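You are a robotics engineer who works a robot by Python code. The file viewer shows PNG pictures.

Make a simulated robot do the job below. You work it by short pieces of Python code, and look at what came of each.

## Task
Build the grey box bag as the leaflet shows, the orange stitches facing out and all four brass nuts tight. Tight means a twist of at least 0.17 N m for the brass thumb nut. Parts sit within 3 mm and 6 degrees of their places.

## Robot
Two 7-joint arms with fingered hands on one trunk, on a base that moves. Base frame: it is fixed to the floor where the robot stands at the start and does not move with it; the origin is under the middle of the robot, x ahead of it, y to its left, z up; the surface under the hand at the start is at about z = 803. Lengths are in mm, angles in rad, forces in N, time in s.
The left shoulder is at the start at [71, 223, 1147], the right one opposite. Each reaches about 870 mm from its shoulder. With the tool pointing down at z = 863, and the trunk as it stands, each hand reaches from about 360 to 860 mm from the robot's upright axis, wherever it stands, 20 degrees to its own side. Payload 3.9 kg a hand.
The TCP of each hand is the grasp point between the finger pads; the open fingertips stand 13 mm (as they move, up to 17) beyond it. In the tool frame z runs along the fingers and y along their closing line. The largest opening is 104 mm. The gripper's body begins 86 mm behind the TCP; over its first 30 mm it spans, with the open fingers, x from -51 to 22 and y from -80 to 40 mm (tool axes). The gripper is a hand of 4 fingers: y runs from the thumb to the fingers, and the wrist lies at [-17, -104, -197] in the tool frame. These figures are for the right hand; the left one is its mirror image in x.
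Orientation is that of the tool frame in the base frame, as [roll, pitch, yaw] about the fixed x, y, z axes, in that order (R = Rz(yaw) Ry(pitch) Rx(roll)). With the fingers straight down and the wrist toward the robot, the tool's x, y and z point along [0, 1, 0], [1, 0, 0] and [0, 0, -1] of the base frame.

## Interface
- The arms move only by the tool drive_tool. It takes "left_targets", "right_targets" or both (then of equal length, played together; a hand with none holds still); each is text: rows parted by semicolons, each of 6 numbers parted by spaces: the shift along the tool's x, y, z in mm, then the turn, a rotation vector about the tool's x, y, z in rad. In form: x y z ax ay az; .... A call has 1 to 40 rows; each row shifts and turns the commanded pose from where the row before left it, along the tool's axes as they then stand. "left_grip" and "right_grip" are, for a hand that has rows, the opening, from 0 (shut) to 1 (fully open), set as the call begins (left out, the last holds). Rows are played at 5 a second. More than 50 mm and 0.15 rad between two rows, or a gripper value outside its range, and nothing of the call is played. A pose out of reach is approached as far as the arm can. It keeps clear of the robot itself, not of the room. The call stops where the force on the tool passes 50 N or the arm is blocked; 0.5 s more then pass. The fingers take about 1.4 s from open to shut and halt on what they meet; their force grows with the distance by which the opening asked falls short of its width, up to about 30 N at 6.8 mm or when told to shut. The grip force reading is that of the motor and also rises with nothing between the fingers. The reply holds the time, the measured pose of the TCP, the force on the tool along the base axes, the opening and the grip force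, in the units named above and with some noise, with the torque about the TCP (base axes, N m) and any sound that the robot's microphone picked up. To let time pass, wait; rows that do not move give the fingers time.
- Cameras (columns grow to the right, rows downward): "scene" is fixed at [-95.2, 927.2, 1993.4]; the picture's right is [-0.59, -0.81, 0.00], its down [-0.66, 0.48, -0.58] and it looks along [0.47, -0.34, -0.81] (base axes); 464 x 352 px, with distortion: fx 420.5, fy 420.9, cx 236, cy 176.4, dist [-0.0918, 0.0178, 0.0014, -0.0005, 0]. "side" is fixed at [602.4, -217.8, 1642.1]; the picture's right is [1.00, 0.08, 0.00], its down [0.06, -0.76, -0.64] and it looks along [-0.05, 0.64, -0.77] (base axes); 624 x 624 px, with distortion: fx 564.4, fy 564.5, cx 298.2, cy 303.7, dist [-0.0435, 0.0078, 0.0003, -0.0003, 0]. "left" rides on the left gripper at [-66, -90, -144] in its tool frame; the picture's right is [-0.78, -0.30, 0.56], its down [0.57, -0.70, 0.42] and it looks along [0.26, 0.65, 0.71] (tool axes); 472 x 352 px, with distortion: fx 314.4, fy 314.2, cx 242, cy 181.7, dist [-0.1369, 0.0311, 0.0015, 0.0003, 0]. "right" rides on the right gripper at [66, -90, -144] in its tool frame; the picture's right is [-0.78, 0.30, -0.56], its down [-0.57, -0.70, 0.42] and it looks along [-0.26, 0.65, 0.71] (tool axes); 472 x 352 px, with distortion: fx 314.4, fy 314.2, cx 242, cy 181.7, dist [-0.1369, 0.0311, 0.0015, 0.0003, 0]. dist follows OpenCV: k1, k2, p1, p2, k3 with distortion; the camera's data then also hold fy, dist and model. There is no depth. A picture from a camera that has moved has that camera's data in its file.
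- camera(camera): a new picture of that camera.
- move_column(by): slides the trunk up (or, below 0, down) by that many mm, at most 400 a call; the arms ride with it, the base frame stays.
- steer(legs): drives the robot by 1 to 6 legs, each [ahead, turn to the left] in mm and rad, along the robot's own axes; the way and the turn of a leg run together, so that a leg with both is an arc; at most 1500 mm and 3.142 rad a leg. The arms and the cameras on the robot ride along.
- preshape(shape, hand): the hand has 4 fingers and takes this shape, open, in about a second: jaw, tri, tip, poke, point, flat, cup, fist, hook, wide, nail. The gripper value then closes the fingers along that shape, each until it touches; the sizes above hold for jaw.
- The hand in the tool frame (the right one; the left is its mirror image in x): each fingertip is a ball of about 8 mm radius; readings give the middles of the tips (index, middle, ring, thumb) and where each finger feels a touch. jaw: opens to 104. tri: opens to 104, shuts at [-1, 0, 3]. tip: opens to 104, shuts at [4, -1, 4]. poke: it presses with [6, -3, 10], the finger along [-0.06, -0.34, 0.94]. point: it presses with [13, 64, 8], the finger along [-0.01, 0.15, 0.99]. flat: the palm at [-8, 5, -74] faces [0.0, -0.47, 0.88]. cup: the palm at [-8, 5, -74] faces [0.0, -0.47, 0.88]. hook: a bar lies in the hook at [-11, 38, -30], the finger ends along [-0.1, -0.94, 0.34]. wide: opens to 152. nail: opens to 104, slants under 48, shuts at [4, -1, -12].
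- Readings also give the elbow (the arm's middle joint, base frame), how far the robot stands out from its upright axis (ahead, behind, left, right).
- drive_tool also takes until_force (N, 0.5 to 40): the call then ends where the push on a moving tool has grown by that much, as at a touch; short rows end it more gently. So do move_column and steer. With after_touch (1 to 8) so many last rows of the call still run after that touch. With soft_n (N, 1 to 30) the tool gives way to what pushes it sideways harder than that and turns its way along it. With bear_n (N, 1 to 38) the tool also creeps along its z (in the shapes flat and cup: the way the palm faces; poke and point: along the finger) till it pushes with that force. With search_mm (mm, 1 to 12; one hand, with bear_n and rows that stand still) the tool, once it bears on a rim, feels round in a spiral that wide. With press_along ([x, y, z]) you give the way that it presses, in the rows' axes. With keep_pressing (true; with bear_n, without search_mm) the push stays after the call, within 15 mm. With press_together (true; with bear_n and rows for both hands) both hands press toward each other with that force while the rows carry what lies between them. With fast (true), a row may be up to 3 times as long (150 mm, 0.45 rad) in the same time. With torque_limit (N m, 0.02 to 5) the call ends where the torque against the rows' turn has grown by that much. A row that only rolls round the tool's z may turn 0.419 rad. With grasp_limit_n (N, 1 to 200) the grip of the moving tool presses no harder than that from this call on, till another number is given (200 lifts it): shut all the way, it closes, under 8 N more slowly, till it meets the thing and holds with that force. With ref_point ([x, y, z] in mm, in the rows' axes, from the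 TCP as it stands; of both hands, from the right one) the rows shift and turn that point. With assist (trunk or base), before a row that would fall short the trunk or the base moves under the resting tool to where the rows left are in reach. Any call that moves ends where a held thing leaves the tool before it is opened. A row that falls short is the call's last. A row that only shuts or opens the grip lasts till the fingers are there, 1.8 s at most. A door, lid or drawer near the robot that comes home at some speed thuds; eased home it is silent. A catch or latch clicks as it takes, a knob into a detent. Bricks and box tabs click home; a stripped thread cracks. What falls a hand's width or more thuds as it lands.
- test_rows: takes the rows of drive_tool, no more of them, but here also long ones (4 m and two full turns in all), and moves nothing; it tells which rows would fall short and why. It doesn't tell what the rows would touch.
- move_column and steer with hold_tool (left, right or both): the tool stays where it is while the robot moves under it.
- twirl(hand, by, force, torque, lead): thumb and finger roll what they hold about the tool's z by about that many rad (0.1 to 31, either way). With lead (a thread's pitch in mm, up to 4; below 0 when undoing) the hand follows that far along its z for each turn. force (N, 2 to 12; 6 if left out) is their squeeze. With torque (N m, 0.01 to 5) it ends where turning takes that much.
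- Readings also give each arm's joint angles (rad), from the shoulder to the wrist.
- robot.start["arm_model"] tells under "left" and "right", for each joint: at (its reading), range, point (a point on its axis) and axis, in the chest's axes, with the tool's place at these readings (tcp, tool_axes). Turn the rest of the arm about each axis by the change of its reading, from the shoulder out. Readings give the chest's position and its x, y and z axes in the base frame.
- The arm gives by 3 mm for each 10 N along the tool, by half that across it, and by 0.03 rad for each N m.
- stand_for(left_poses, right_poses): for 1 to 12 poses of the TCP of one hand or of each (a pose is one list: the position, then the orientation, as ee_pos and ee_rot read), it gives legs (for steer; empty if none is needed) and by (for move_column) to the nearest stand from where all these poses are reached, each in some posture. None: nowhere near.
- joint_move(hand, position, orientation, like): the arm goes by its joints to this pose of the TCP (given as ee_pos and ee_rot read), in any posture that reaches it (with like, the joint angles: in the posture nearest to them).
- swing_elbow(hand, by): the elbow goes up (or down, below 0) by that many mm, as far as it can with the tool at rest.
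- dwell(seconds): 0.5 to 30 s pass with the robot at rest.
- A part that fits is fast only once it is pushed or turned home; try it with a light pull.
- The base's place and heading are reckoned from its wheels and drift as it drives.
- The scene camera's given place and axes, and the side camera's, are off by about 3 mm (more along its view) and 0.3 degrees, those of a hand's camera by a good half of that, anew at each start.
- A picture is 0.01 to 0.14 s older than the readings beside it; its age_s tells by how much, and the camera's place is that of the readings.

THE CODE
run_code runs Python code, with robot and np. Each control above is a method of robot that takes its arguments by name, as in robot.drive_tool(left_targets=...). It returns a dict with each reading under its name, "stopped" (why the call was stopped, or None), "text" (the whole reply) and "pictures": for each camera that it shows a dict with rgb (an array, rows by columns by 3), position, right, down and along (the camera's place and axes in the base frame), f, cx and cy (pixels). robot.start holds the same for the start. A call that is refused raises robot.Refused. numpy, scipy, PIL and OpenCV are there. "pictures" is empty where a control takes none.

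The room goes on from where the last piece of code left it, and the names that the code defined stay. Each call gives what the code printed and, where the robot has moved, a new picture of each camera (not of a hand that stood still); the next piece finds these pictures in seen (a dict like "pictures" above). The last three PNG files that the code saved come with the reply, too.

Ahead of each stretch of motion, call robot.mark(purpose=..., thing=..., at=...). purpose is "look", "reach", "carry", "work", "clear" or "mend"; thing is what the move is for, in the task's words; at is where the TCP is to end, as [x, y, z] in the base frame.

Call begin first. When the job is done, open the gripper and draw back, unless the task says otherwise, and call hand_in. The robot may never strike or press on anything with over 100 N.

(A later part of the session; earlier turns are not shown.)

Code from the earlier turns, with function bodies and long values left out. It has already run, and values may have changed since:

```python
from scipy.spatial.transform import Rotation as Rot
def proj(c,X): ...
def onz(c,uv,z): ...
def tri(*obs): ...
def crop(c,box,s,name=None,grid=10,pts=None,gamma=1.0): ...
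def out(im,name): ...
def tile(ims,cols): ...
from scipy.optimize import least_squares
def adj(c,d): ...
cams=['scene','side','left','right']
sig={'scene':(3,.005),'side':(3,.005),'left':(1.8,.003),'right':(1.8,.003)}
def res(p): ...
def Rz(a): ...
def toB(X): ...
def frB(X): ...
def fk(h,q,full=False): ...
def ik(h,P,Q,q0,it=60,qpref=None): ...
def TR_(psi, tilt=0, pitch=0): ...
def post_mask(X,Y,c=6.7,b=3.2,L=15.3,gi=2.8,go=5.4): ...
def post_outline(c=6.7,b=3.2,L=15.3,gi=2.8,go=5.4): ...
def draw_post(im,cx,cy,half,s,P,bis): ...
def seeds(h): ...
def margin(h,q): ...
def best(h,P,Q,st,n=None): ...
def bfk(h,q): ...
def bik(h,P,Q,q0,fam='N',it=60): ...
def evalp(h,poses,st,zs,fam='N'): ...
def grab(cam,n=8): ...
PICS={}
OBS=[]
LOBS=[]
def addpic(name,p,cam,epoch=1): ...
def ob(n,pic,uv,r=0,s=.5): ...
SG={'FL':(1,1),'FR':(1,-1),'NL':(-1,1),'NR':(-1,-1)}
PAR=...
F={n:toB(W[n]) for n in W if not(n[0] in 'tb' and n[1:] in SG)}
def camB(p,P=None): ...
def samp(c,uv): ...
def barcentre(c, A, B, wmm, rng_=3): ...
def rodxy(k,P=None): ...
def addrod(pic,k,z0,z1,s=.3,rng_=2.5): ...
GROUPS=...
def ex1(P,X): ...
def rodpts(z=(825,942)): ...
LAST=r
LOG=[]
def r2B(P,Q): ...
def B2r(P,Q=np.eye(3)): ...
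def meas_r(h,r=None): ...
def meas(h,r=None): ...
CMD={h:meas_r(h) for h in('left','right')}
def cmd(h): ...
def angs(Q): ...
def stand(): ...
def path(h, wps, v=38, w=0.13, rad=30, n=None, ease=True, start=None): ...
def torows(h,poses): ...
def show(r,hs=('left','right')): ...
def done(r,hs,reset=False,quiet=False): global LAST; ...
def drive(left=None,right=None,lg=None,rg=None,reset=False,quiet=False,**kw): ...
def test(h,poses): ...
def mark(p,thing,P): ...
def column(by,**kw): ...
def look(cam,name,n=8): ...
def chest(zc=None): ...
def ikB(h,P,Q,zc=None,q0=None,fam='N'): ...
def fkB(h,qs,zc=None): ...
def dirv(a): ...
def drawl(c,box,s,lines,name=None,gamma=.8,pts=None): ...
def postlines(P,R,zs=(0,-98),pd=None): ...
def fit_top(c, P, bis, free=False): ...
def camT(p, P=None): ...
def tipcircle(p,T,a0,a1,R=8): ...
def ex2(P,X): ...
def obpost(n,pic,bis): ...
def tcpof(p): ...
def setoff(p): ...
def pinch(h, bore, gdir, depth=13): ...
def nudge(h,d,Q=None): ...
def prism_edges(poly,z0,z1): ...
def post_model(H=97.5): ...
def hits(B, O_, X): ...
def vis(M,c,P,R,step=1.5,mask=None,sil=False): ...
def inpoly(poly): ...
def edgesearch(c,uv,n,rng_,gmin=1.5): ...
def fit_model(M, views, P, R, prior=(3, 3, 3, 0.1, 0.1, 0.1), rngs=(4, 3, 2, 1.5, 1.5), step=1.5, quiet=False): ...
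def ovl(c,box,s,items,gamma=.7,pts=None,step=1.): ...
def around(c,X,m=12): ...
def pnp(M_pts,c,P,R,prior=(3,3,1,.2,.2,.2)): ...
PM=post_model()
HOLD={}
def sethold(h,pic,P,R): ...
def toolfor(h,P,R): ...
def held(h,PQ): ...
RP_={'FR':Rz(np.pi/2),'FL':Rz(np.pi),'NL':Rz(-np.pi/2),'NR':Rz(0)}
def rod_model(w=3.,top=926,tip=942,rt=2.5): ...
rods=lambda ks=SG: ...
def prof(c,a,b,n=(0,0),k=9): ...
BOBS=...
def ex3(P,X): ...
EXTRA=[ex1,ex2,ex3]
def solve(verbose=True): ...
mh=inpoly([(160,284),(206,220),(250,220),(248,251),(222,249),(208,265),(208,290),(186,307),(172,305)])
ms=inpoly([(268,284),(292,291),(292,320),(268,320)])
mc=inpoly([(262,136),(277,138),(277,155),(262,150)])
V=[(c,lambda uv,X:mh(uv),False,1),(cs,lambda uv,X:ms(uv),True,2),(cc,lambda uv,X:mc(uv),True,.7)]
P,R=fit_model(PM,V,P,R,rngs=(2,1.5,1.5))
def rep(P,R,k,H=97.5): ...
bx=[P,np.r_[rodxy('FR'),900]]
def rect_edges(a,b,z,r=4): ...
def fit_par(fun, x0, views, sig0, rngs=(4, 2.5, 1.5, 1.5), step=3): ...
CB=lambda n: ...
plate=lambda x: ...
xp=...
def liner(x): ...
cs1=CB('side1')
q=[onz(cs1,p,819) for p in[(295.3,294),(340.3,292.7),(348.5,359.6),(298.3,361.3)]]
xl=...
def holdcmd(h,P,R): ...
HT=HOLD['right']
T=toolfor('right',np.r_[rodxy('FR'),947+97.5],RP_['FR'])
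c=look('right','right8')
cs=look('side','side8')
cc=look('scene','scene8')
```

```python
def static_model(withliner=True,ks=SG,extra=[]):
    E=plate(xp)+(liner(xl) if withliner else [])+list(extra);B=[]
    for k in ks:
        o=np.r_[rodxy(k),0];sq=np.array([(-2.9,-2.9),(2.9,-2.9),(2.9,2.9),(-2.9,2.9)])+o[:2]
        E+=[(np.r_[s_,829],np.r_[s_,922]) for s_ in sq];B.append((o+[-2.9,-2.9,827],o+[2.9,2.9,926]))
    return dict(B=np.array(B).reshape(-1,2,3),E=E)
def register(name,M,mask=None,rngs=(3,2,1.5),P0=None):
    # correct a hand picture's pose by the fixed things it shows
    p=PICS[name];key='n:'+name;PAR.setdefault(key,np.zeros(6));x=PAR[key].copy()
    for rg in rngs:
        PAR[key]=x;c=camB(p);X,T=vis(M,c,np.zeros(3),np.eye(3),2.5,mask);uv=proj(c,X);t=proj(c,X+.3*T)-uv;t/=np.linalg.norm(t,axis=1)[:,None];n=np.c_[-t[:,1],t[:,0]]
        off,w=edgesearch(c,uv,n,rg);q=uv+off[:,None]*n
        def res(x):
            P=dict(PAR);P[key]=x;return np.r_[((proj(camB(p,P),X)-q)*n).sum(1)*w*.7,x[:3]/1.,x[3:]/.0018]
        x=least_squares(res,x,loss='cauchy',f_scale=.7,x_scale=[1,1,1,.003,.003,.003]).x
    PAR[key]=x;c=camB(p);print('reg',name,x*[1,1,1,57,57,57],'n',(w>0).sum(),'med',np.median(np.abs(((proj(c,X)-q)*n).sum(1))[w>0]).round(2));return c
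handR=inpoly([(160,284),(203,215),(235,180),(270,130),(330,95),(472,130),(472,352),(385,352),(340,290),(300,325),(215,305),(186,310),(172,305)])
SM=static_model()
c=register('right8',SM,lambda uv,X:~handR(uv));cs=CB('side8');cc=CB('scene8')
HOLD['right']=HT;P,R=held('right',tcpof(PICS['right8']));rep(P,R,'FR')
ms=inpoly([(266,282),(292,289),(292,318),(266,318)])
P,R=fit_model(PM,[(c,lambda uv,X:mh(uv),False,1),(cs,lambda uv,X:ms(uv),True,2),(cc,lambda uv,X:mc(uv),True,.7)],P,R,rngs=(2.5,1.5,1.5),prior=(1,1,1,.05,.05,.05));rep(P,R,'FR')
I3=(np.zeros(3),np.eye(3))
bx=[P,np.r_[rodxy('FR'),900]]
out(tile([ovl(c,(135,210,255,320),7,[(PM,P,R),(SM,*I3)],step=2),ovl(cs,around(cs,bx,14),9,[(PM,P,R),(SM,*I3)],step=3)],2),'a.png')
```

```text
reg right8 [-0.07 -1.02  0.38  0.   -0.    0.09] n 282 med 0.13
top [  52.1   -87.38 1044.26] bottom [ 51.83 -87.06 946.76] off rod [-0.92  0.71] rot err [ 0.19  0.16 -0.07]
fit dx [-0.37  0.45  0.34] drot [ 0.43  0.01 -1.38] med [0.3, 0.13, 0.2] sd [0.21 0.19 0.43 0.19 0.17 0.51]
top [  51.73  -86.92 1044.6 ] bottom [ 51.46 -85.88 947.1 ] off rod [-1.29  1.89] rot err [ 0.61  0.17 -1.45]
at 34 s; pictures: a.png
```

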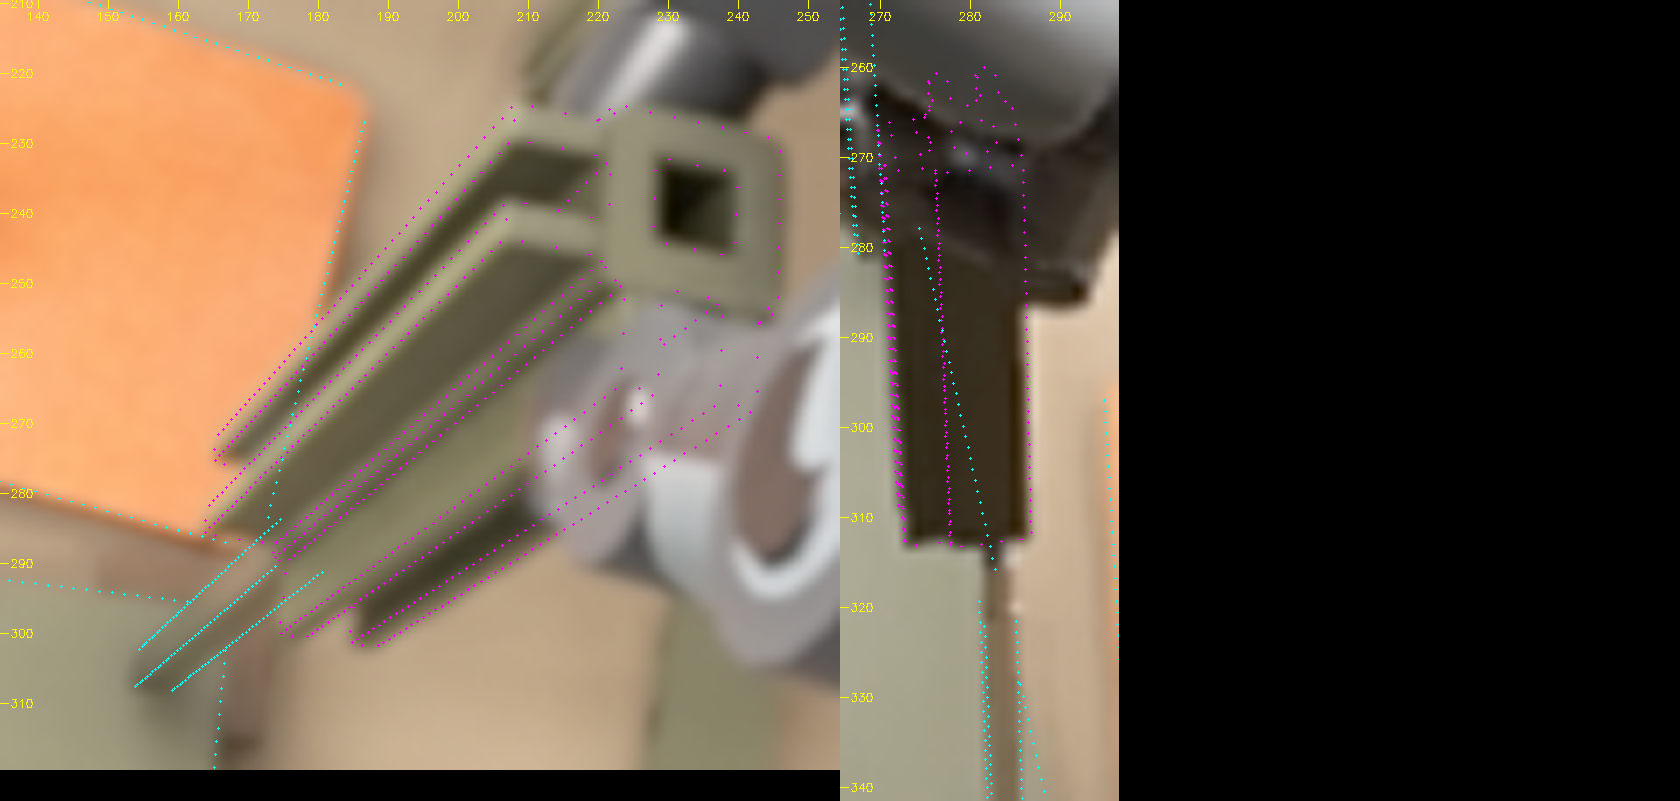

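```python
holdcmd('right',P,R)
def down(h,T,dzs): return [(T[0]+[0,0,-z],T[1]) for z in dzs]
T=toolfor('right',np.r_[rodxy('FR')+[.25,.35],946.5+97.5],RP_['FR'])
drive(right=[T]+down('right',T,[1,3,5,8,11,15,19,24,29,34]),until_force=3)
c=look('right','right9');cs=look('side','side9')
c=register('right9',SM,lambda uv,X:~handR(uv))
P,R=held('right',cmd('right'));rep(P,R,'FR')
bx=[P,np.r_[rodxy('FR'),880]]
out(tile([ovl(c,(135,210,255,320),7,[(PM,P,R),(SM,*I3)],step=2),ovl(cs,around(cs,bx,14),9,[(PM,P,R),(SM,*I3)],step=3)],2),'a.png')
```

```text
R t 36.3 P [  57.9  -92.2 1000.7] ang [-18.65   8.71   1.05] dP [ 0.8 -0.6  0.3] dR [ 0.09 -0.22 -0.19] F [-0.5 -0.5 -0.4] M [0.04 0.01 0.01] w 13.7 g 20.4 
   q [0.948, 0.913, -1.215, 2.307, 0.534, -1.616, 1.881] elb [-147. -440. 1166.] tips [[7.3, 7.7, 2.8], [-10.6, -1.9, -58.2], [-30.0, -5.1, -63.7], [-1.0, -16.9, 1.8]]
   >> right_touch: [[5.5, 4.3, 3.5], -, -, [-1.0, -17.4, -0.2]]
   >> right joints allow a turn about the tool's z of: [1.047, -4.712]
reg right9 [-0.14  0.27  1.17  0.07  0.18  0.04] n 262 med 0.16
top [  53.    -87.42 1010.  ] bottom [ 53.   -87.42 912.5 ] off rod [0.25 0.35] rot err [ 0.  0. -0.]
at 36 s; pictures: scene, right, side, a.png
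```

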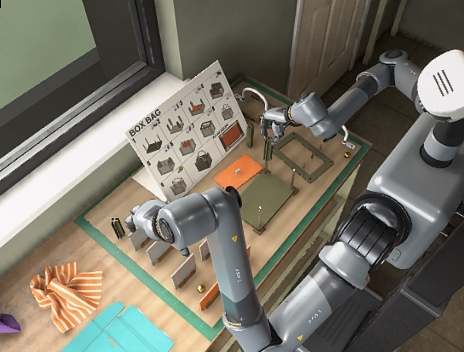

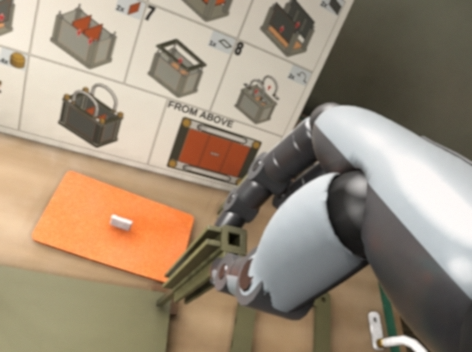

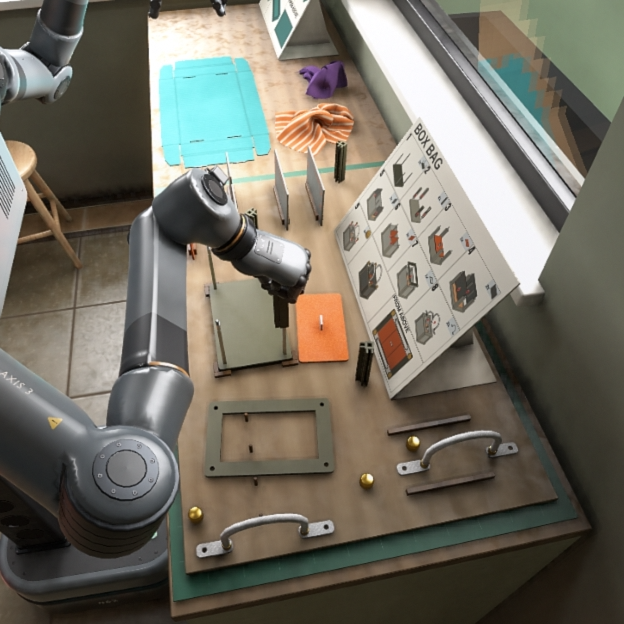

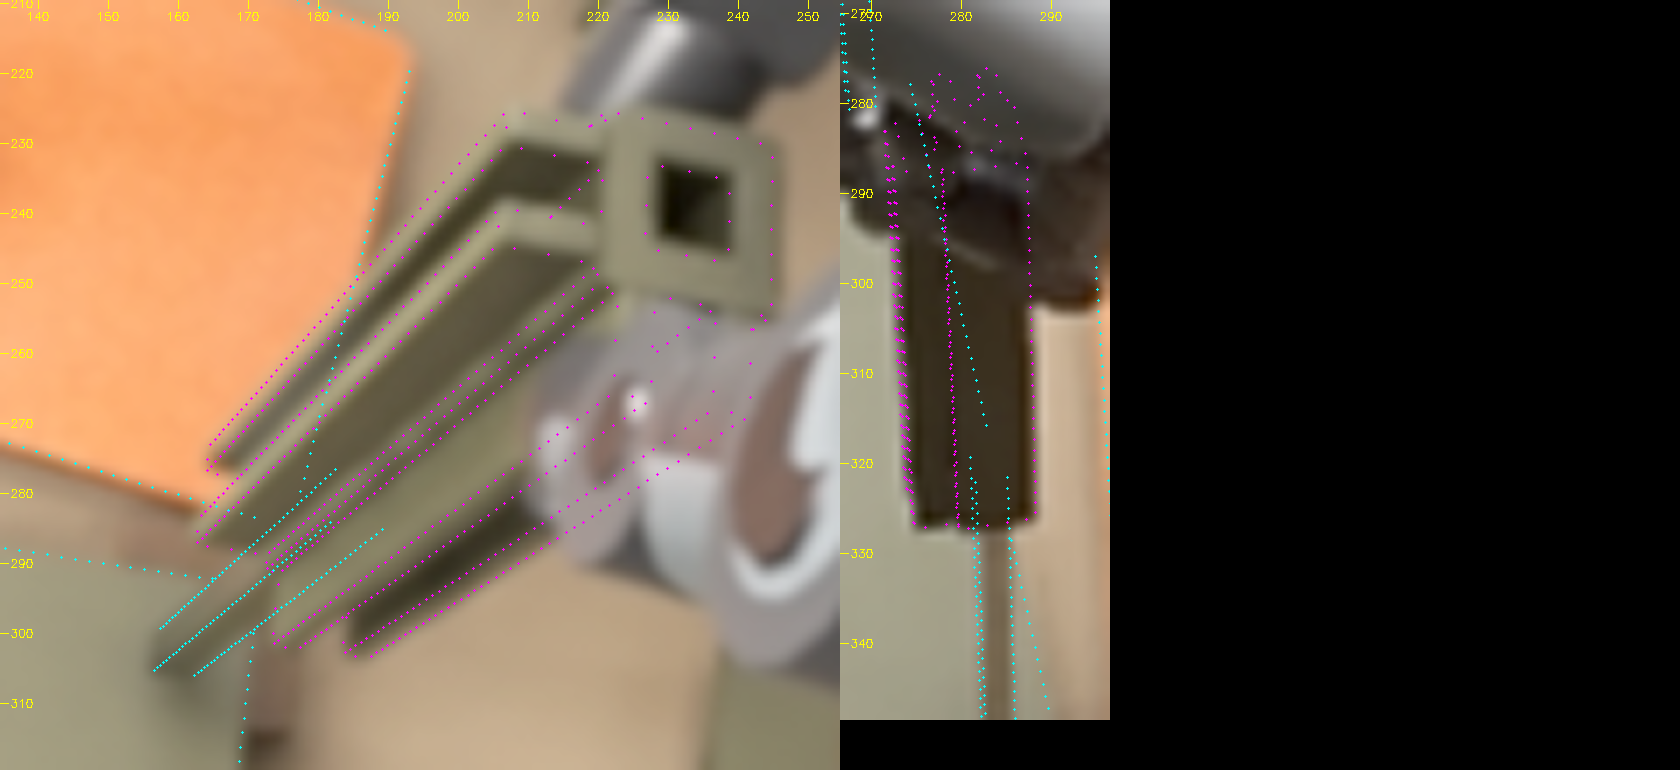

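```python
T=cmd('right')
drive(right=down('right',T,list(np.arange(5,81,5))+[83,85,87,89]),until_force=4)
P,R=held('right',cmd('right'));rep(P,R,'FR')
c=look('right','right10');cs=look('side','side10')
P=np.r_[rodxy('FR'),827+97.5];R=RP_['FR']
bx=[P,np.r_[rodxy('FR'),827]]
out(tile([ovl(c,(135,190,275,320),7,[(PM,P,R),(SM,*I3)],step=2),ovl(cs,around(cs,bx,18),9,[(PM,P,R)],step=3)],2),'a.png')
```

```text
R t 41.0 P [ 58.3 -90.  915.9] ang [-18.58   8.65   1.17] dP [0. 0. 0.] dR [0. 0. 0.] F [-0.1  0.4  1.3] M [0.   0.04 0.  ] w 13.9 g 20.6 
   q [0.873, 0.866, -1.372, 2.178, 0.353, -1.478, 1.939] elb [-157. -433. 1137.] tips [[7.3, 7.7, 2.8], [-10.6, -1.9, -58.2], [-30.0, -5.1, -63.7], [-1.0, -16.9, 1.8]]
   >> right_touch: [[6.4, 4.3, 3.4], -, -, [-1.3, -17.6, 0.0]]
   >> right joints allow a turn about the tool's z of: [1.222, -1.745]
   >> stopped in row 20 (right hand): the force on the tool changed by as much as was asked; the commanded pose now lies on the row's line, as far along as the tool got
top [ 54.24 -85.77 925.51] bottom [ 54.4  -85.65 828.01] off rod [1.64 2.12] rot err [ 0.07 -0.09 -0.12]
at 41 s; pictures: scene, right, side, a.png
```

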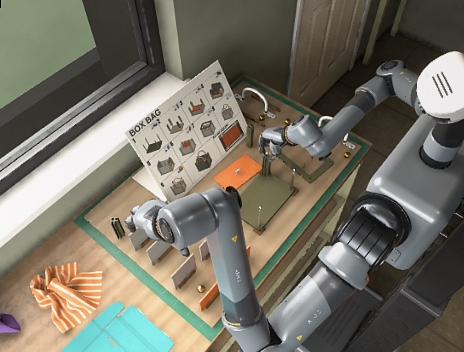

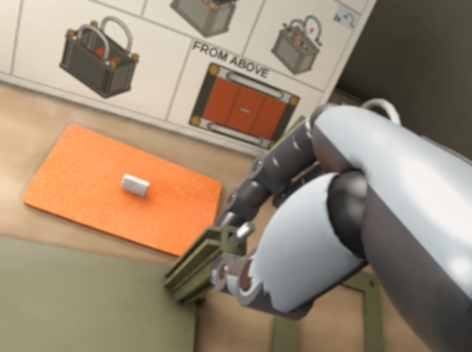

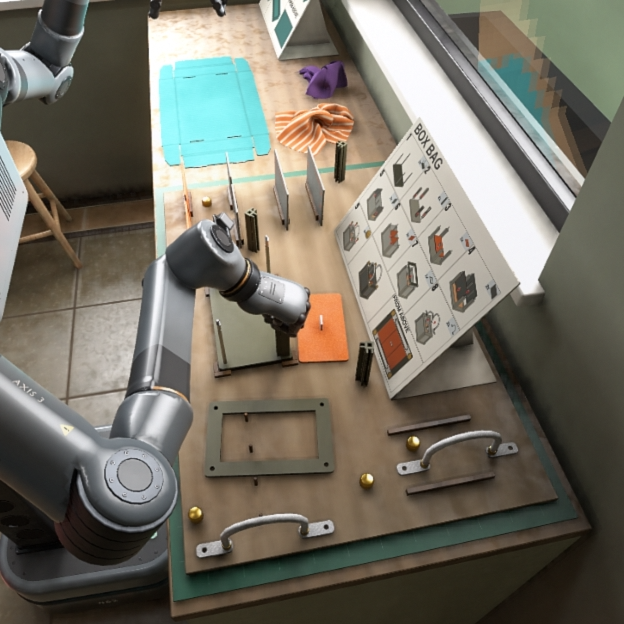

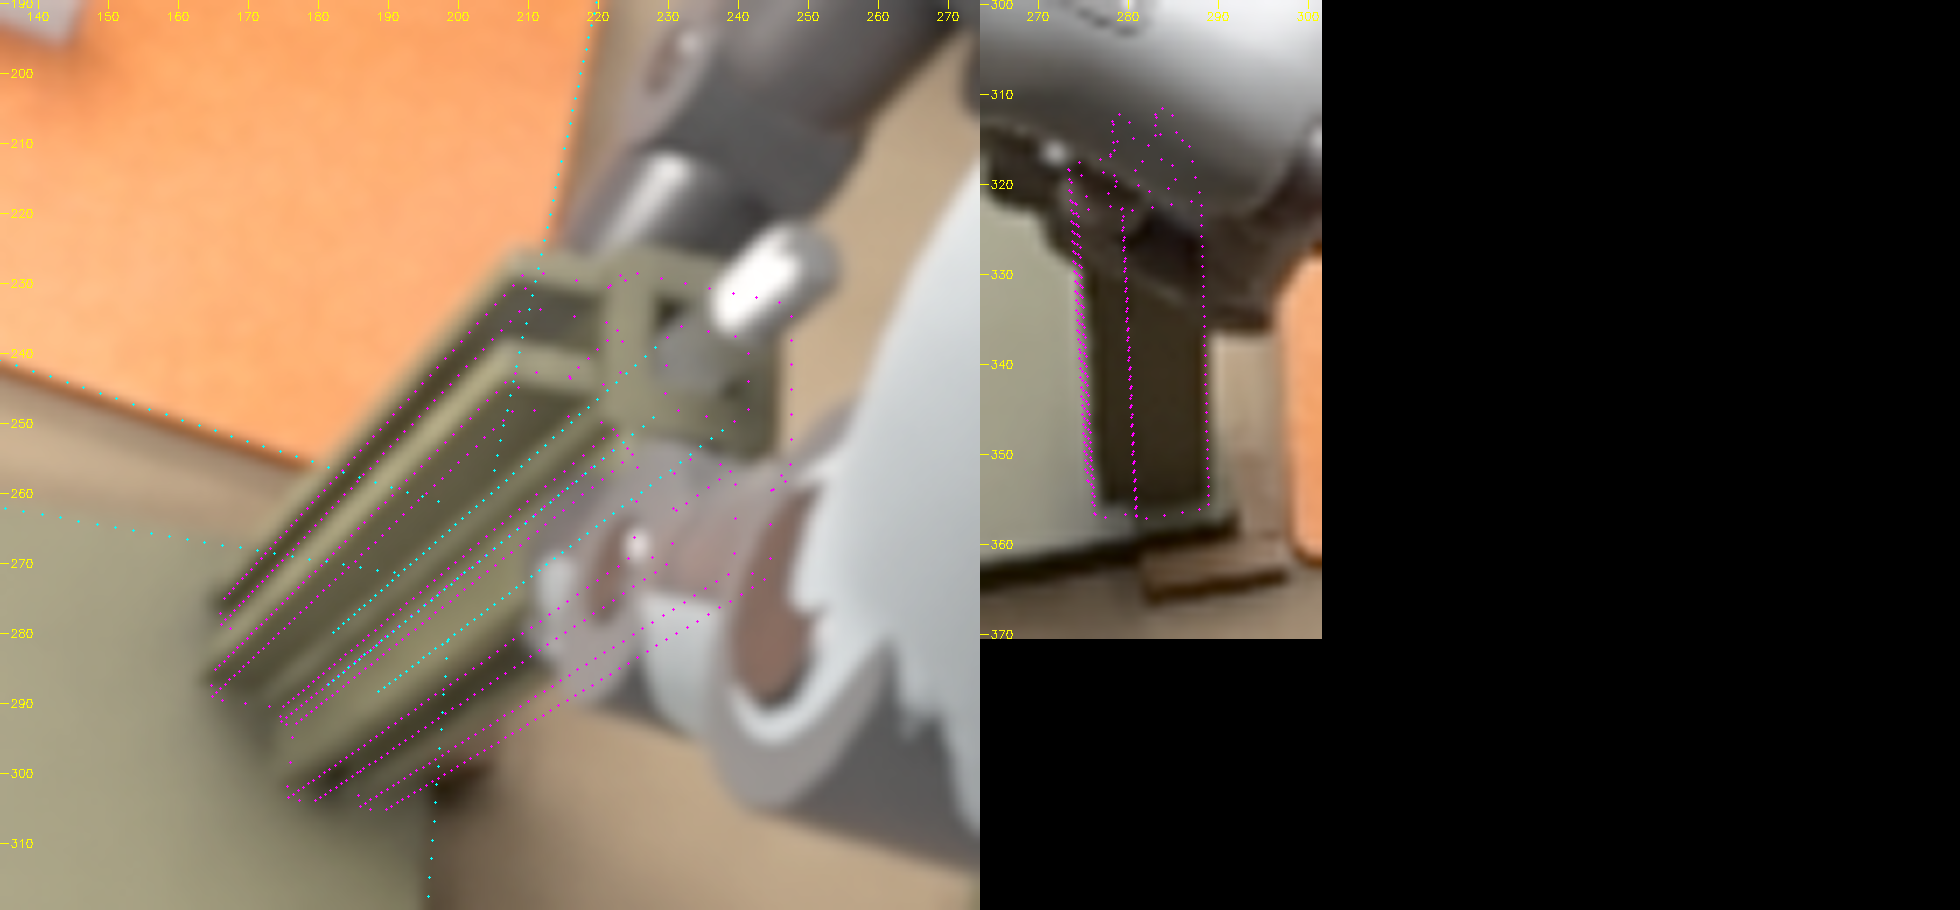

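```python
def drive(left=None,right=None,lg=None,rg=None,reset=False,quiet=False,**kw):
    global LAST
    a={};ps={'left':left,'right':right};hs=[h for h in ps if ps[h] is not None];N=max(len(ps[h]) for h in hs);st={h:cmd(h) for h in hs}
    for h in hs:
        ps[h]=list(ps[h])+[ps[h][-1]]*(N-len(ps[h]));a[h+'_targets']=torows(h,ps[h])
    if lg is not None:a['left_grip']=float(lg)
    if rg is not None:a['right_grip']=float(rg)
    r=robot.drive_tool(**a,**kw);LAST=r;LOG.append(r)
    for h in hs:
        CMD[h]=B2r(*ps[h][-1])
        if r['stopped'] and "on the row's line" in r['text']:
            L=[st[h]]+ps[h];m=meas(h,r)[0];bst=None
            for (p0,q0),(p1,q1) in zip(L[:-1],L[1:]):
                d=p1-p0;t=np.clip((m-p0)@d/max(d@d,1e-9),0,1);e=np.linalg.norm(p0+t*d-m)
                if bst is None or e<bst[0]:bst=(e,p0+t*d,q0@Rot.from_rotvec(Rot.from_matrix(q0.T@q1).as_rotvec()*t).as_matrix())
            CMD[h]=B2r(*bst[1:])
        elif r['stopped'] or reset or 'bear_n' in kw or 'soft_n' in kw:CMD[h]=meas_r(h,r)
    if not quiet:show(r,hs)
    return r
CMD['right']=B2r(np.r_[T[0][:2],meas('right')[0][2]],T[1])
mark('clear','corner post',cmd('right')[0]+[0,0,60])
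drive(right=[cmd('right')],rg=.42)
```

```text
R t 43.1 P [ 63.7 -94.9 919.1] ang [-19.02   8.6    0.88] dP [ 6.6 -3.3  3.2] dR [-0.07 -0.34 -0.56] F [11.5 -7.6  4.8] M [-0.02  0.13  0.08] w 49.6 g 0.0 
   q [0.878, 0.873, -1.363, 2.176, 0.36, -1.48, 1.932] elb [-155. -433. 1138.] tips [[8.8, 28.6, 3.0], [-12.0, -4.2, -45.8], [-29.7, -7.3, -54.4], [0.0, -30.0, 2.0]]
   >> left_mean force: [-0.01, -0.17, 0.18]
   >> right_mean force: [6.16, -2.27, 3.07]
   >> right_touch: [-, -, -, [-0.1, -30.8, 1.3]]
   >> right joints allow a turn about the tool's z of: [1.222, -1.745]
at 43 s; pictures: scene, right, side
```

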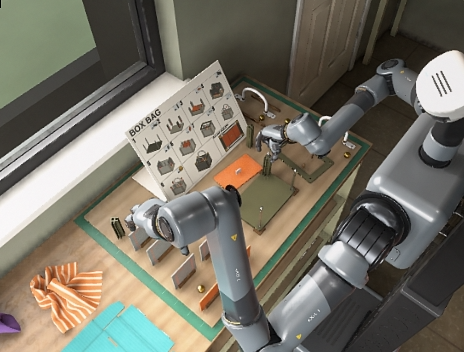

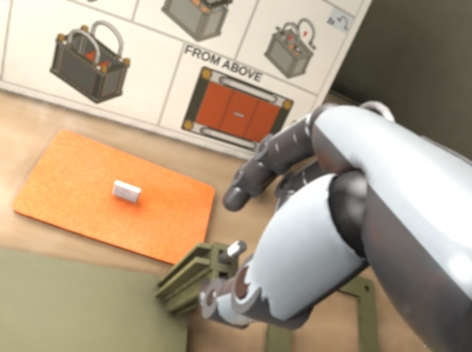

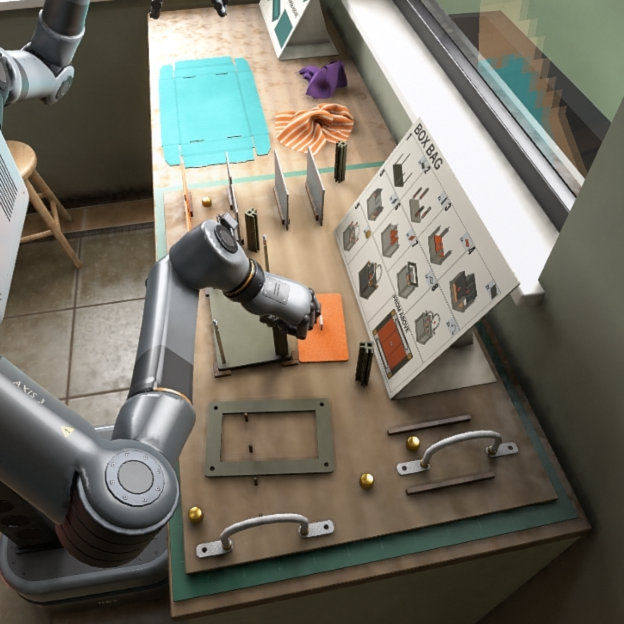

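```python
c=look('right','right11');cs=look('side','side11');cc=look('scene','scene11')
P=np.r_[rodxy('FR'),827+97.5];R=RP_['FR']
out(ovl(c,(120,170,300,340),7,[(PM,P,R),(SM,*I3)],step=2),'a.png')
out(tile([ovl(cs,(195,225,325,385),7,[(PM,P,R),(SM,*I3)],step=3),ovl(cc,(215,130,310,240),10,[(PM,P,R),(SM,*I3)],step=4)],2),'b.png')
print(LAST['text'])
```

```text
time: 43.1
left_ee_pos: [312.6, 807.7, 1214.6]
left_ee_rot: [-3.139, 0.001, 1.819]
left_contact_force: [-0.6, 0.9, -0.5]
left_mean force: [-0.01, -0.17, 0.18]
left_moment: [-0.03, -0.04, 0.0]
left_width: 103.9
left_grasp_force: 0.0
left_shape: jaw
left_fingertips: [[-12.0, 59.2, 2.6], [11.2, 59.8, 4.3], [35.5, 60.0, -1.0], [-0.3, -59.9, 1.2]]
left_joint angles: [0.073, 1.011, 0.803, 2.272, 1.279, -1.974, 0.295]
left_elbow: [21.5, 757.5, 1115.7]
right_ee_pos: [534.1, 344.3, 919.1]
right_ee_rot: [-3.126, -0.15, 1.508]
right_contact_force: [13.1, -4.2, 4.8]
right_mean force: [6.16, -2.27, 3.07]
right_moment: [-0.05, 0.12, 0.08]
right_width: 49.6
right_grasp_force: 0.0
right_shape: tip
right_fingertips: [[8.8, 28.6, 3.0], [-12.0, -4.2, -45.8], [-29.7, -7.3, -54.4], [0.0, -30.0, 2.0]]
right_touch: [-, -, -, [-0.1, -30.8, 1.3]]
right_joint angles: [0.878, 0.873, -1.363, 2.176, 0.36, -1.48, 1.932]
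right_elbow: [414.3, -40.3, 1138.5]
right joints allow a turn about the tool's z of: [1.222, -1.745]
trunk travel left (down, up): [-699.0, 241.0]
robot x, y, heading: [36.7, 264.5, 0.252]
stands out: [556.0, 243.0, 550.0, 461.0]
chest position: [38.8, 265.9, 1244.9]
chest axes: [[0.9689, 0.2474, -0.0016], [-0.2474, 0.9689, 0.0011], [0.0018, -0.0007, 1.0]]
stops so far: 1
at 43 s; pictures: a.png, b.png
```

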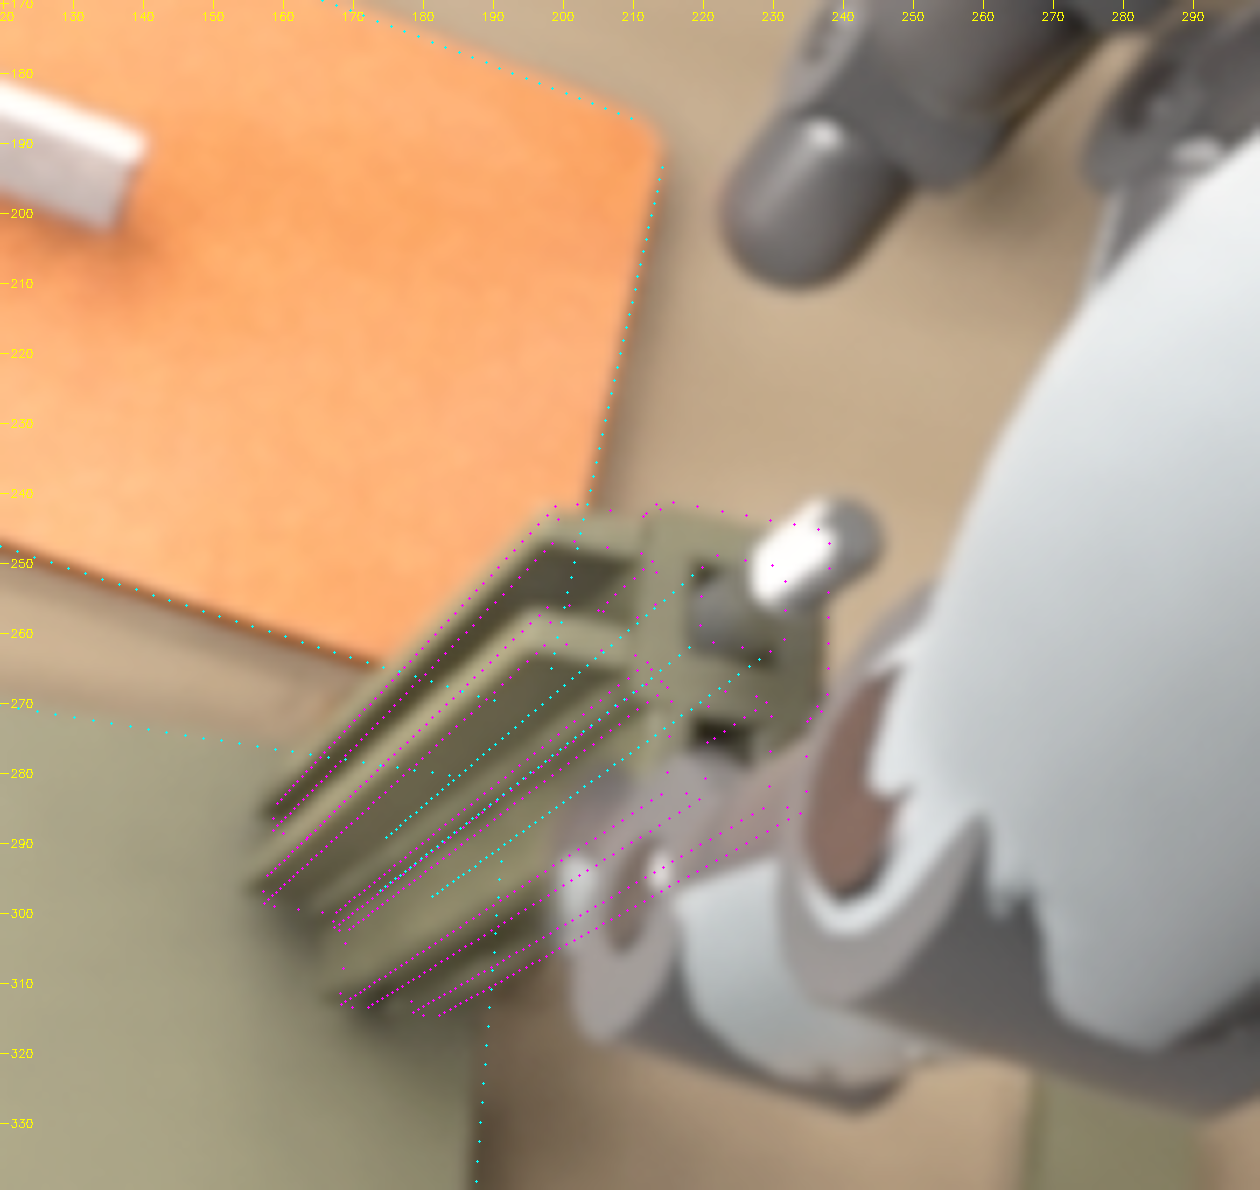

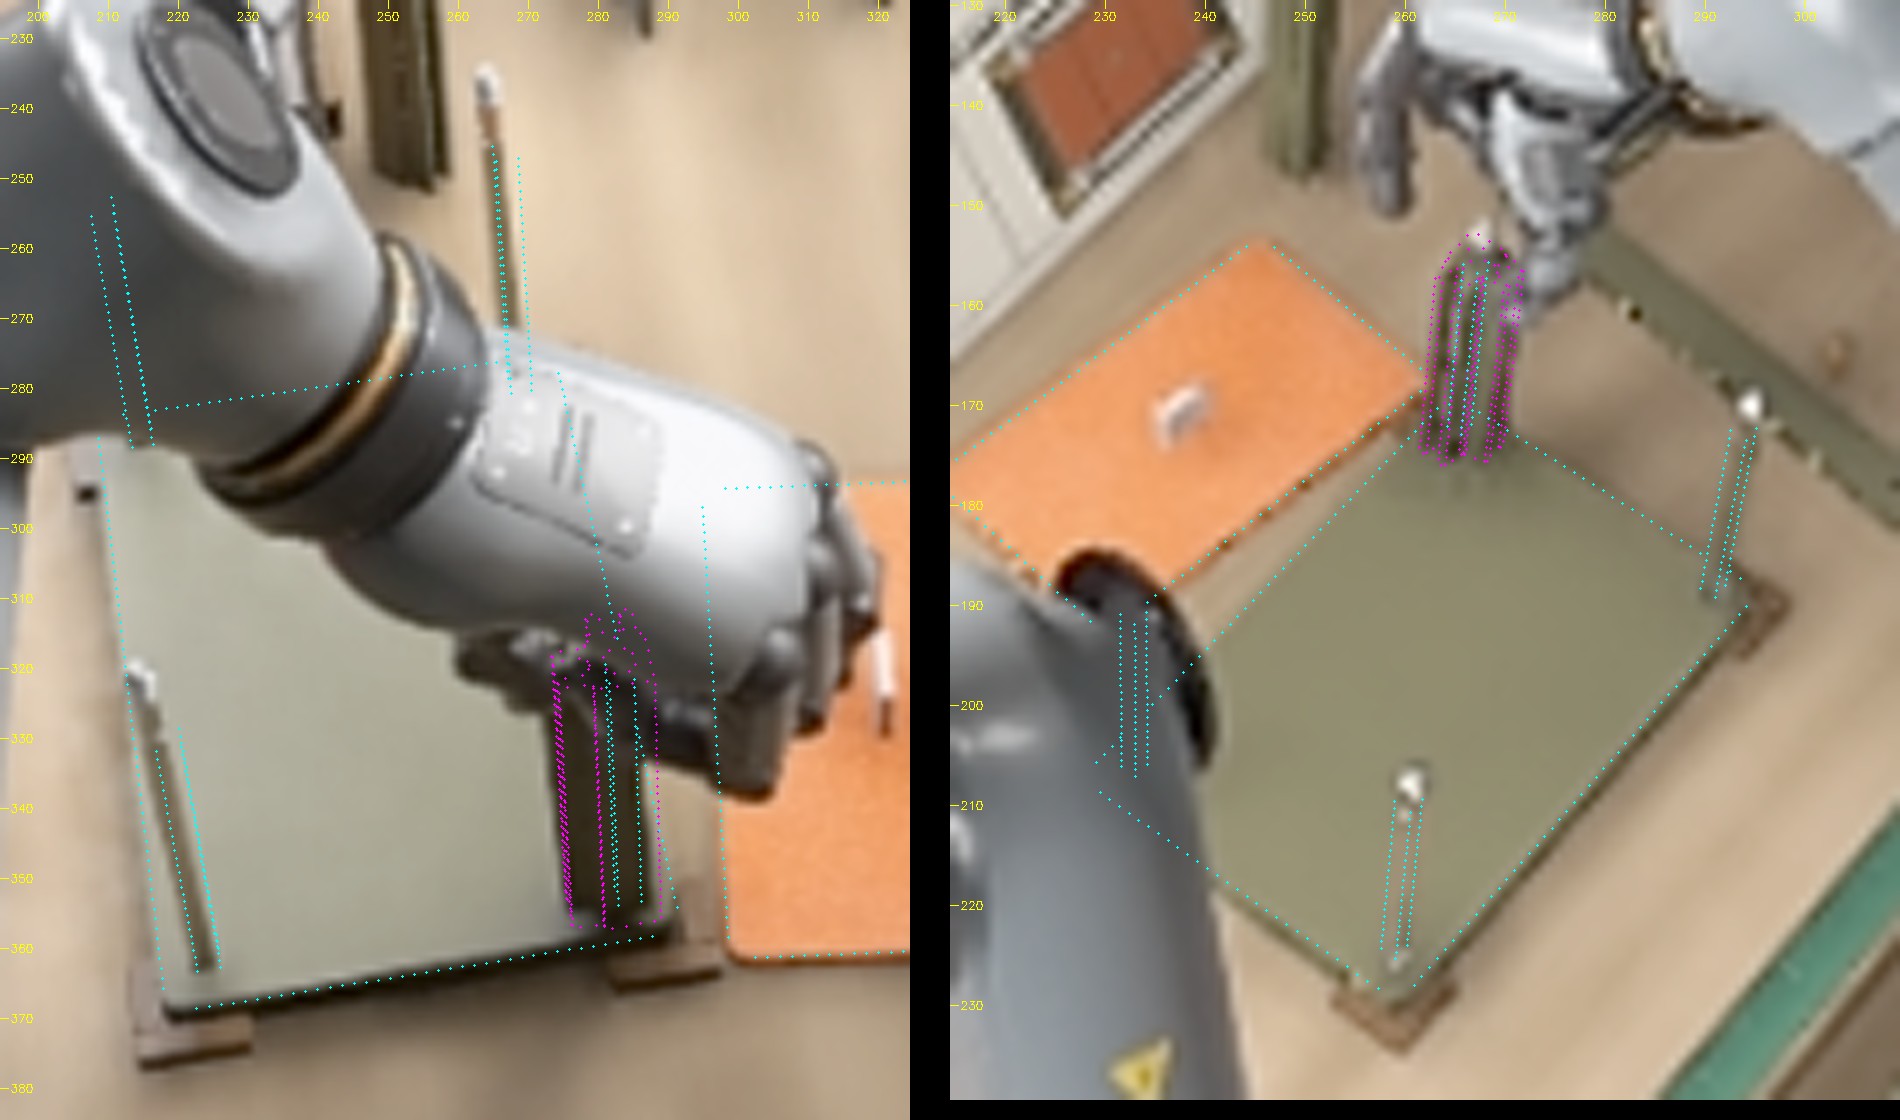

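```python
mark('mend','corner post',cmd('right')[0]+[-4,-3,-12])
drive(right=[nudge('right',np.array(d)) for d in([.5,-1.5,-2],[.5,-2.5,-4],[0,-3,-6],[-.5,-3,-8],[-1,-3,-10])],until_force=25)
c=look('right','right12');cs=look('side','side12')
out(tile([ovl(c,(120,170,300,340),5,[(PM,P,R),(SM,*I3)],step=2),ovl(cs,(195,225,325,385),5,[(PM,P,R),(SM,*I3)],step=3)],2),'a.png')
```

```text
R t 45.0 P [ 64.  -96.2 913.8] ang [-18.68   8.83   1.56] dP [ 7.9 -1.6  7.9] dR [ 0.36  0.23 -0.23] F [13.1 -4.5 14.7] M [0.14 0.52 0.01] w 51.7 g 0.1 
   q [0.866, 0.88, -1.36, 2.168, 0.363, -1.456, 1.925] elb [-161. -440. 1136.] tips [[8.8, 28.6, 3.0], [-12.0, -4.2, -45.8], [-29.7, -7.3, -54.4], [2.0, -28.4, 0.9]]
   >> right_touch: [-, -, -, [3.6, -27.1, -0.1]]
   >> right joints allow a turn about the tool's z of: [1.222, -5.411]
at 46 s; pictures: scene, right, side, a.png
```

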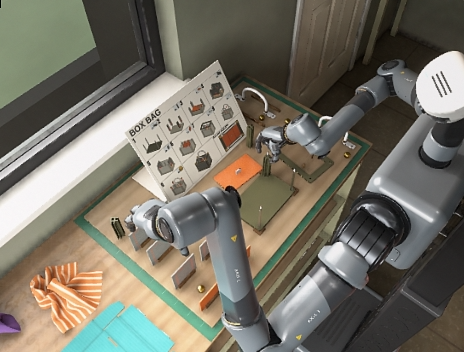

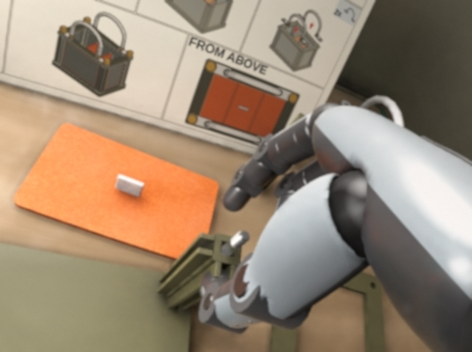

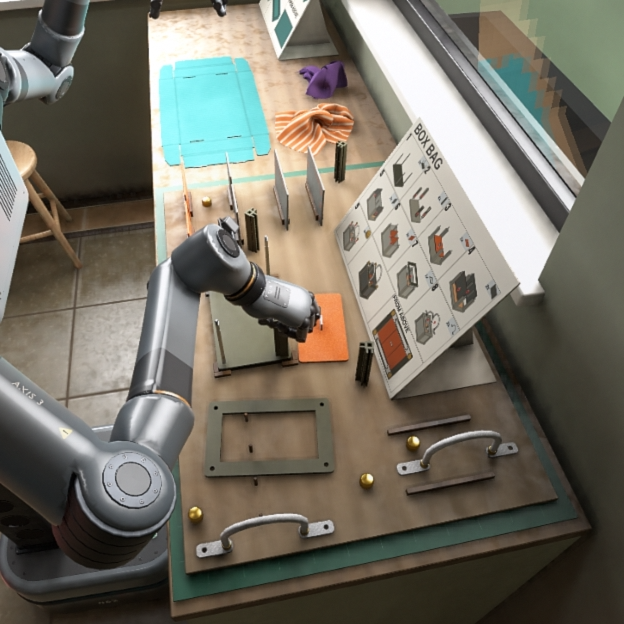

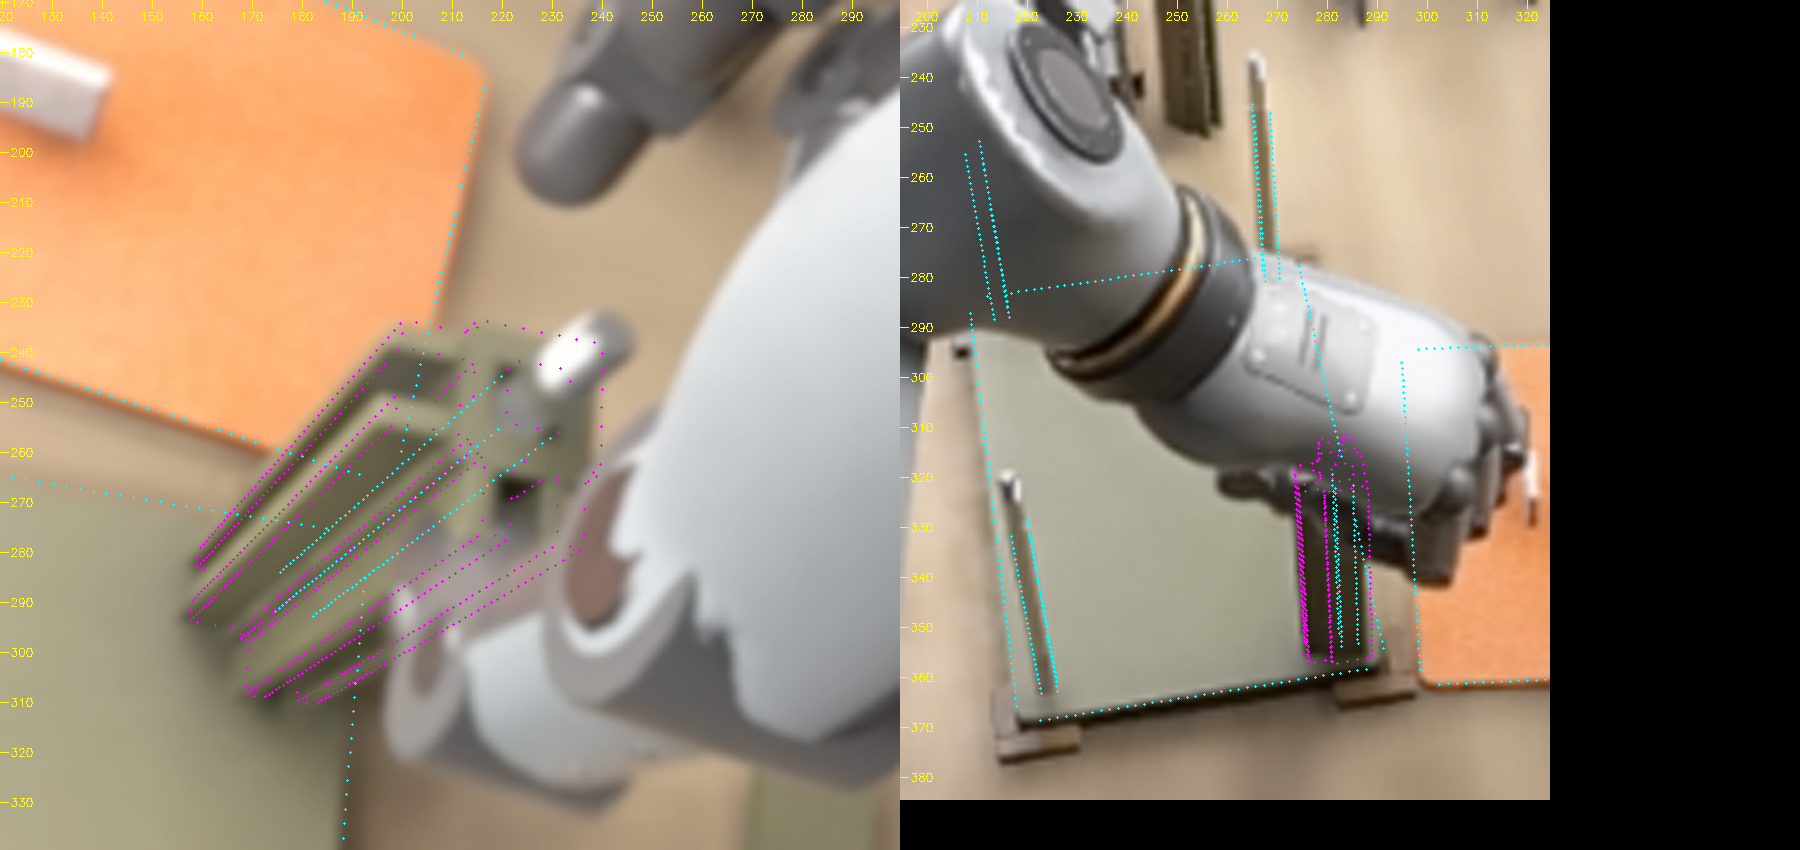

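```python
def pivot(h,tp,rv,PQ=None,d=(0,0,0)):
    P,Q=PQ or cmd(h);c_=P+Q@np.array(tp,float);Q2=Rot.from_rotvec(np.radians(rv)).as_matrix()@Q;return c_+np.array(d)-Q2@np.array(tp,float),Q2
drive(right=[pivot('right',[1,-29,1],[0,0,a]) for a in(3,7,12,17,22,25)],until_force=25)
c=look('right','right13');cs=look('side','side13')
out(tile([ovl(c,(120,170,300,340),5,[(PM,P,R),(SM,*I3)],step=2),ovl(cs,(195,225,325,385),5,[(PM,P,R),(SM,*I3)],step=3)],2),'a.png')
```

```text
R t 49.6 P [ 57.5 -80.8 905.7] ang [6.4  8.31 1.17] dP [-0.4  1.4 -0.2] dR [-0.24 -0.09 -0.14] F [-0.2 -0.1  0.1] M [ 0.02 -0.01  0.01] w 45.1 g 0.0 
   q [0.913, 0.984, -1.421, 2.178, 0.398, -1.101, 1.583] elb [-165. -462. 1161.] tips [[8.8, 28.6, 3.0], [-12.0, -4.2, -45.8], [-29.7, -7.3, -54.4], [0.1, -31.2, 3.1]]
   >> right joints allow a turn about the tool's z of: [1.745, -0.873]
at 50 s; pictures: scene, right, side, a.png
```

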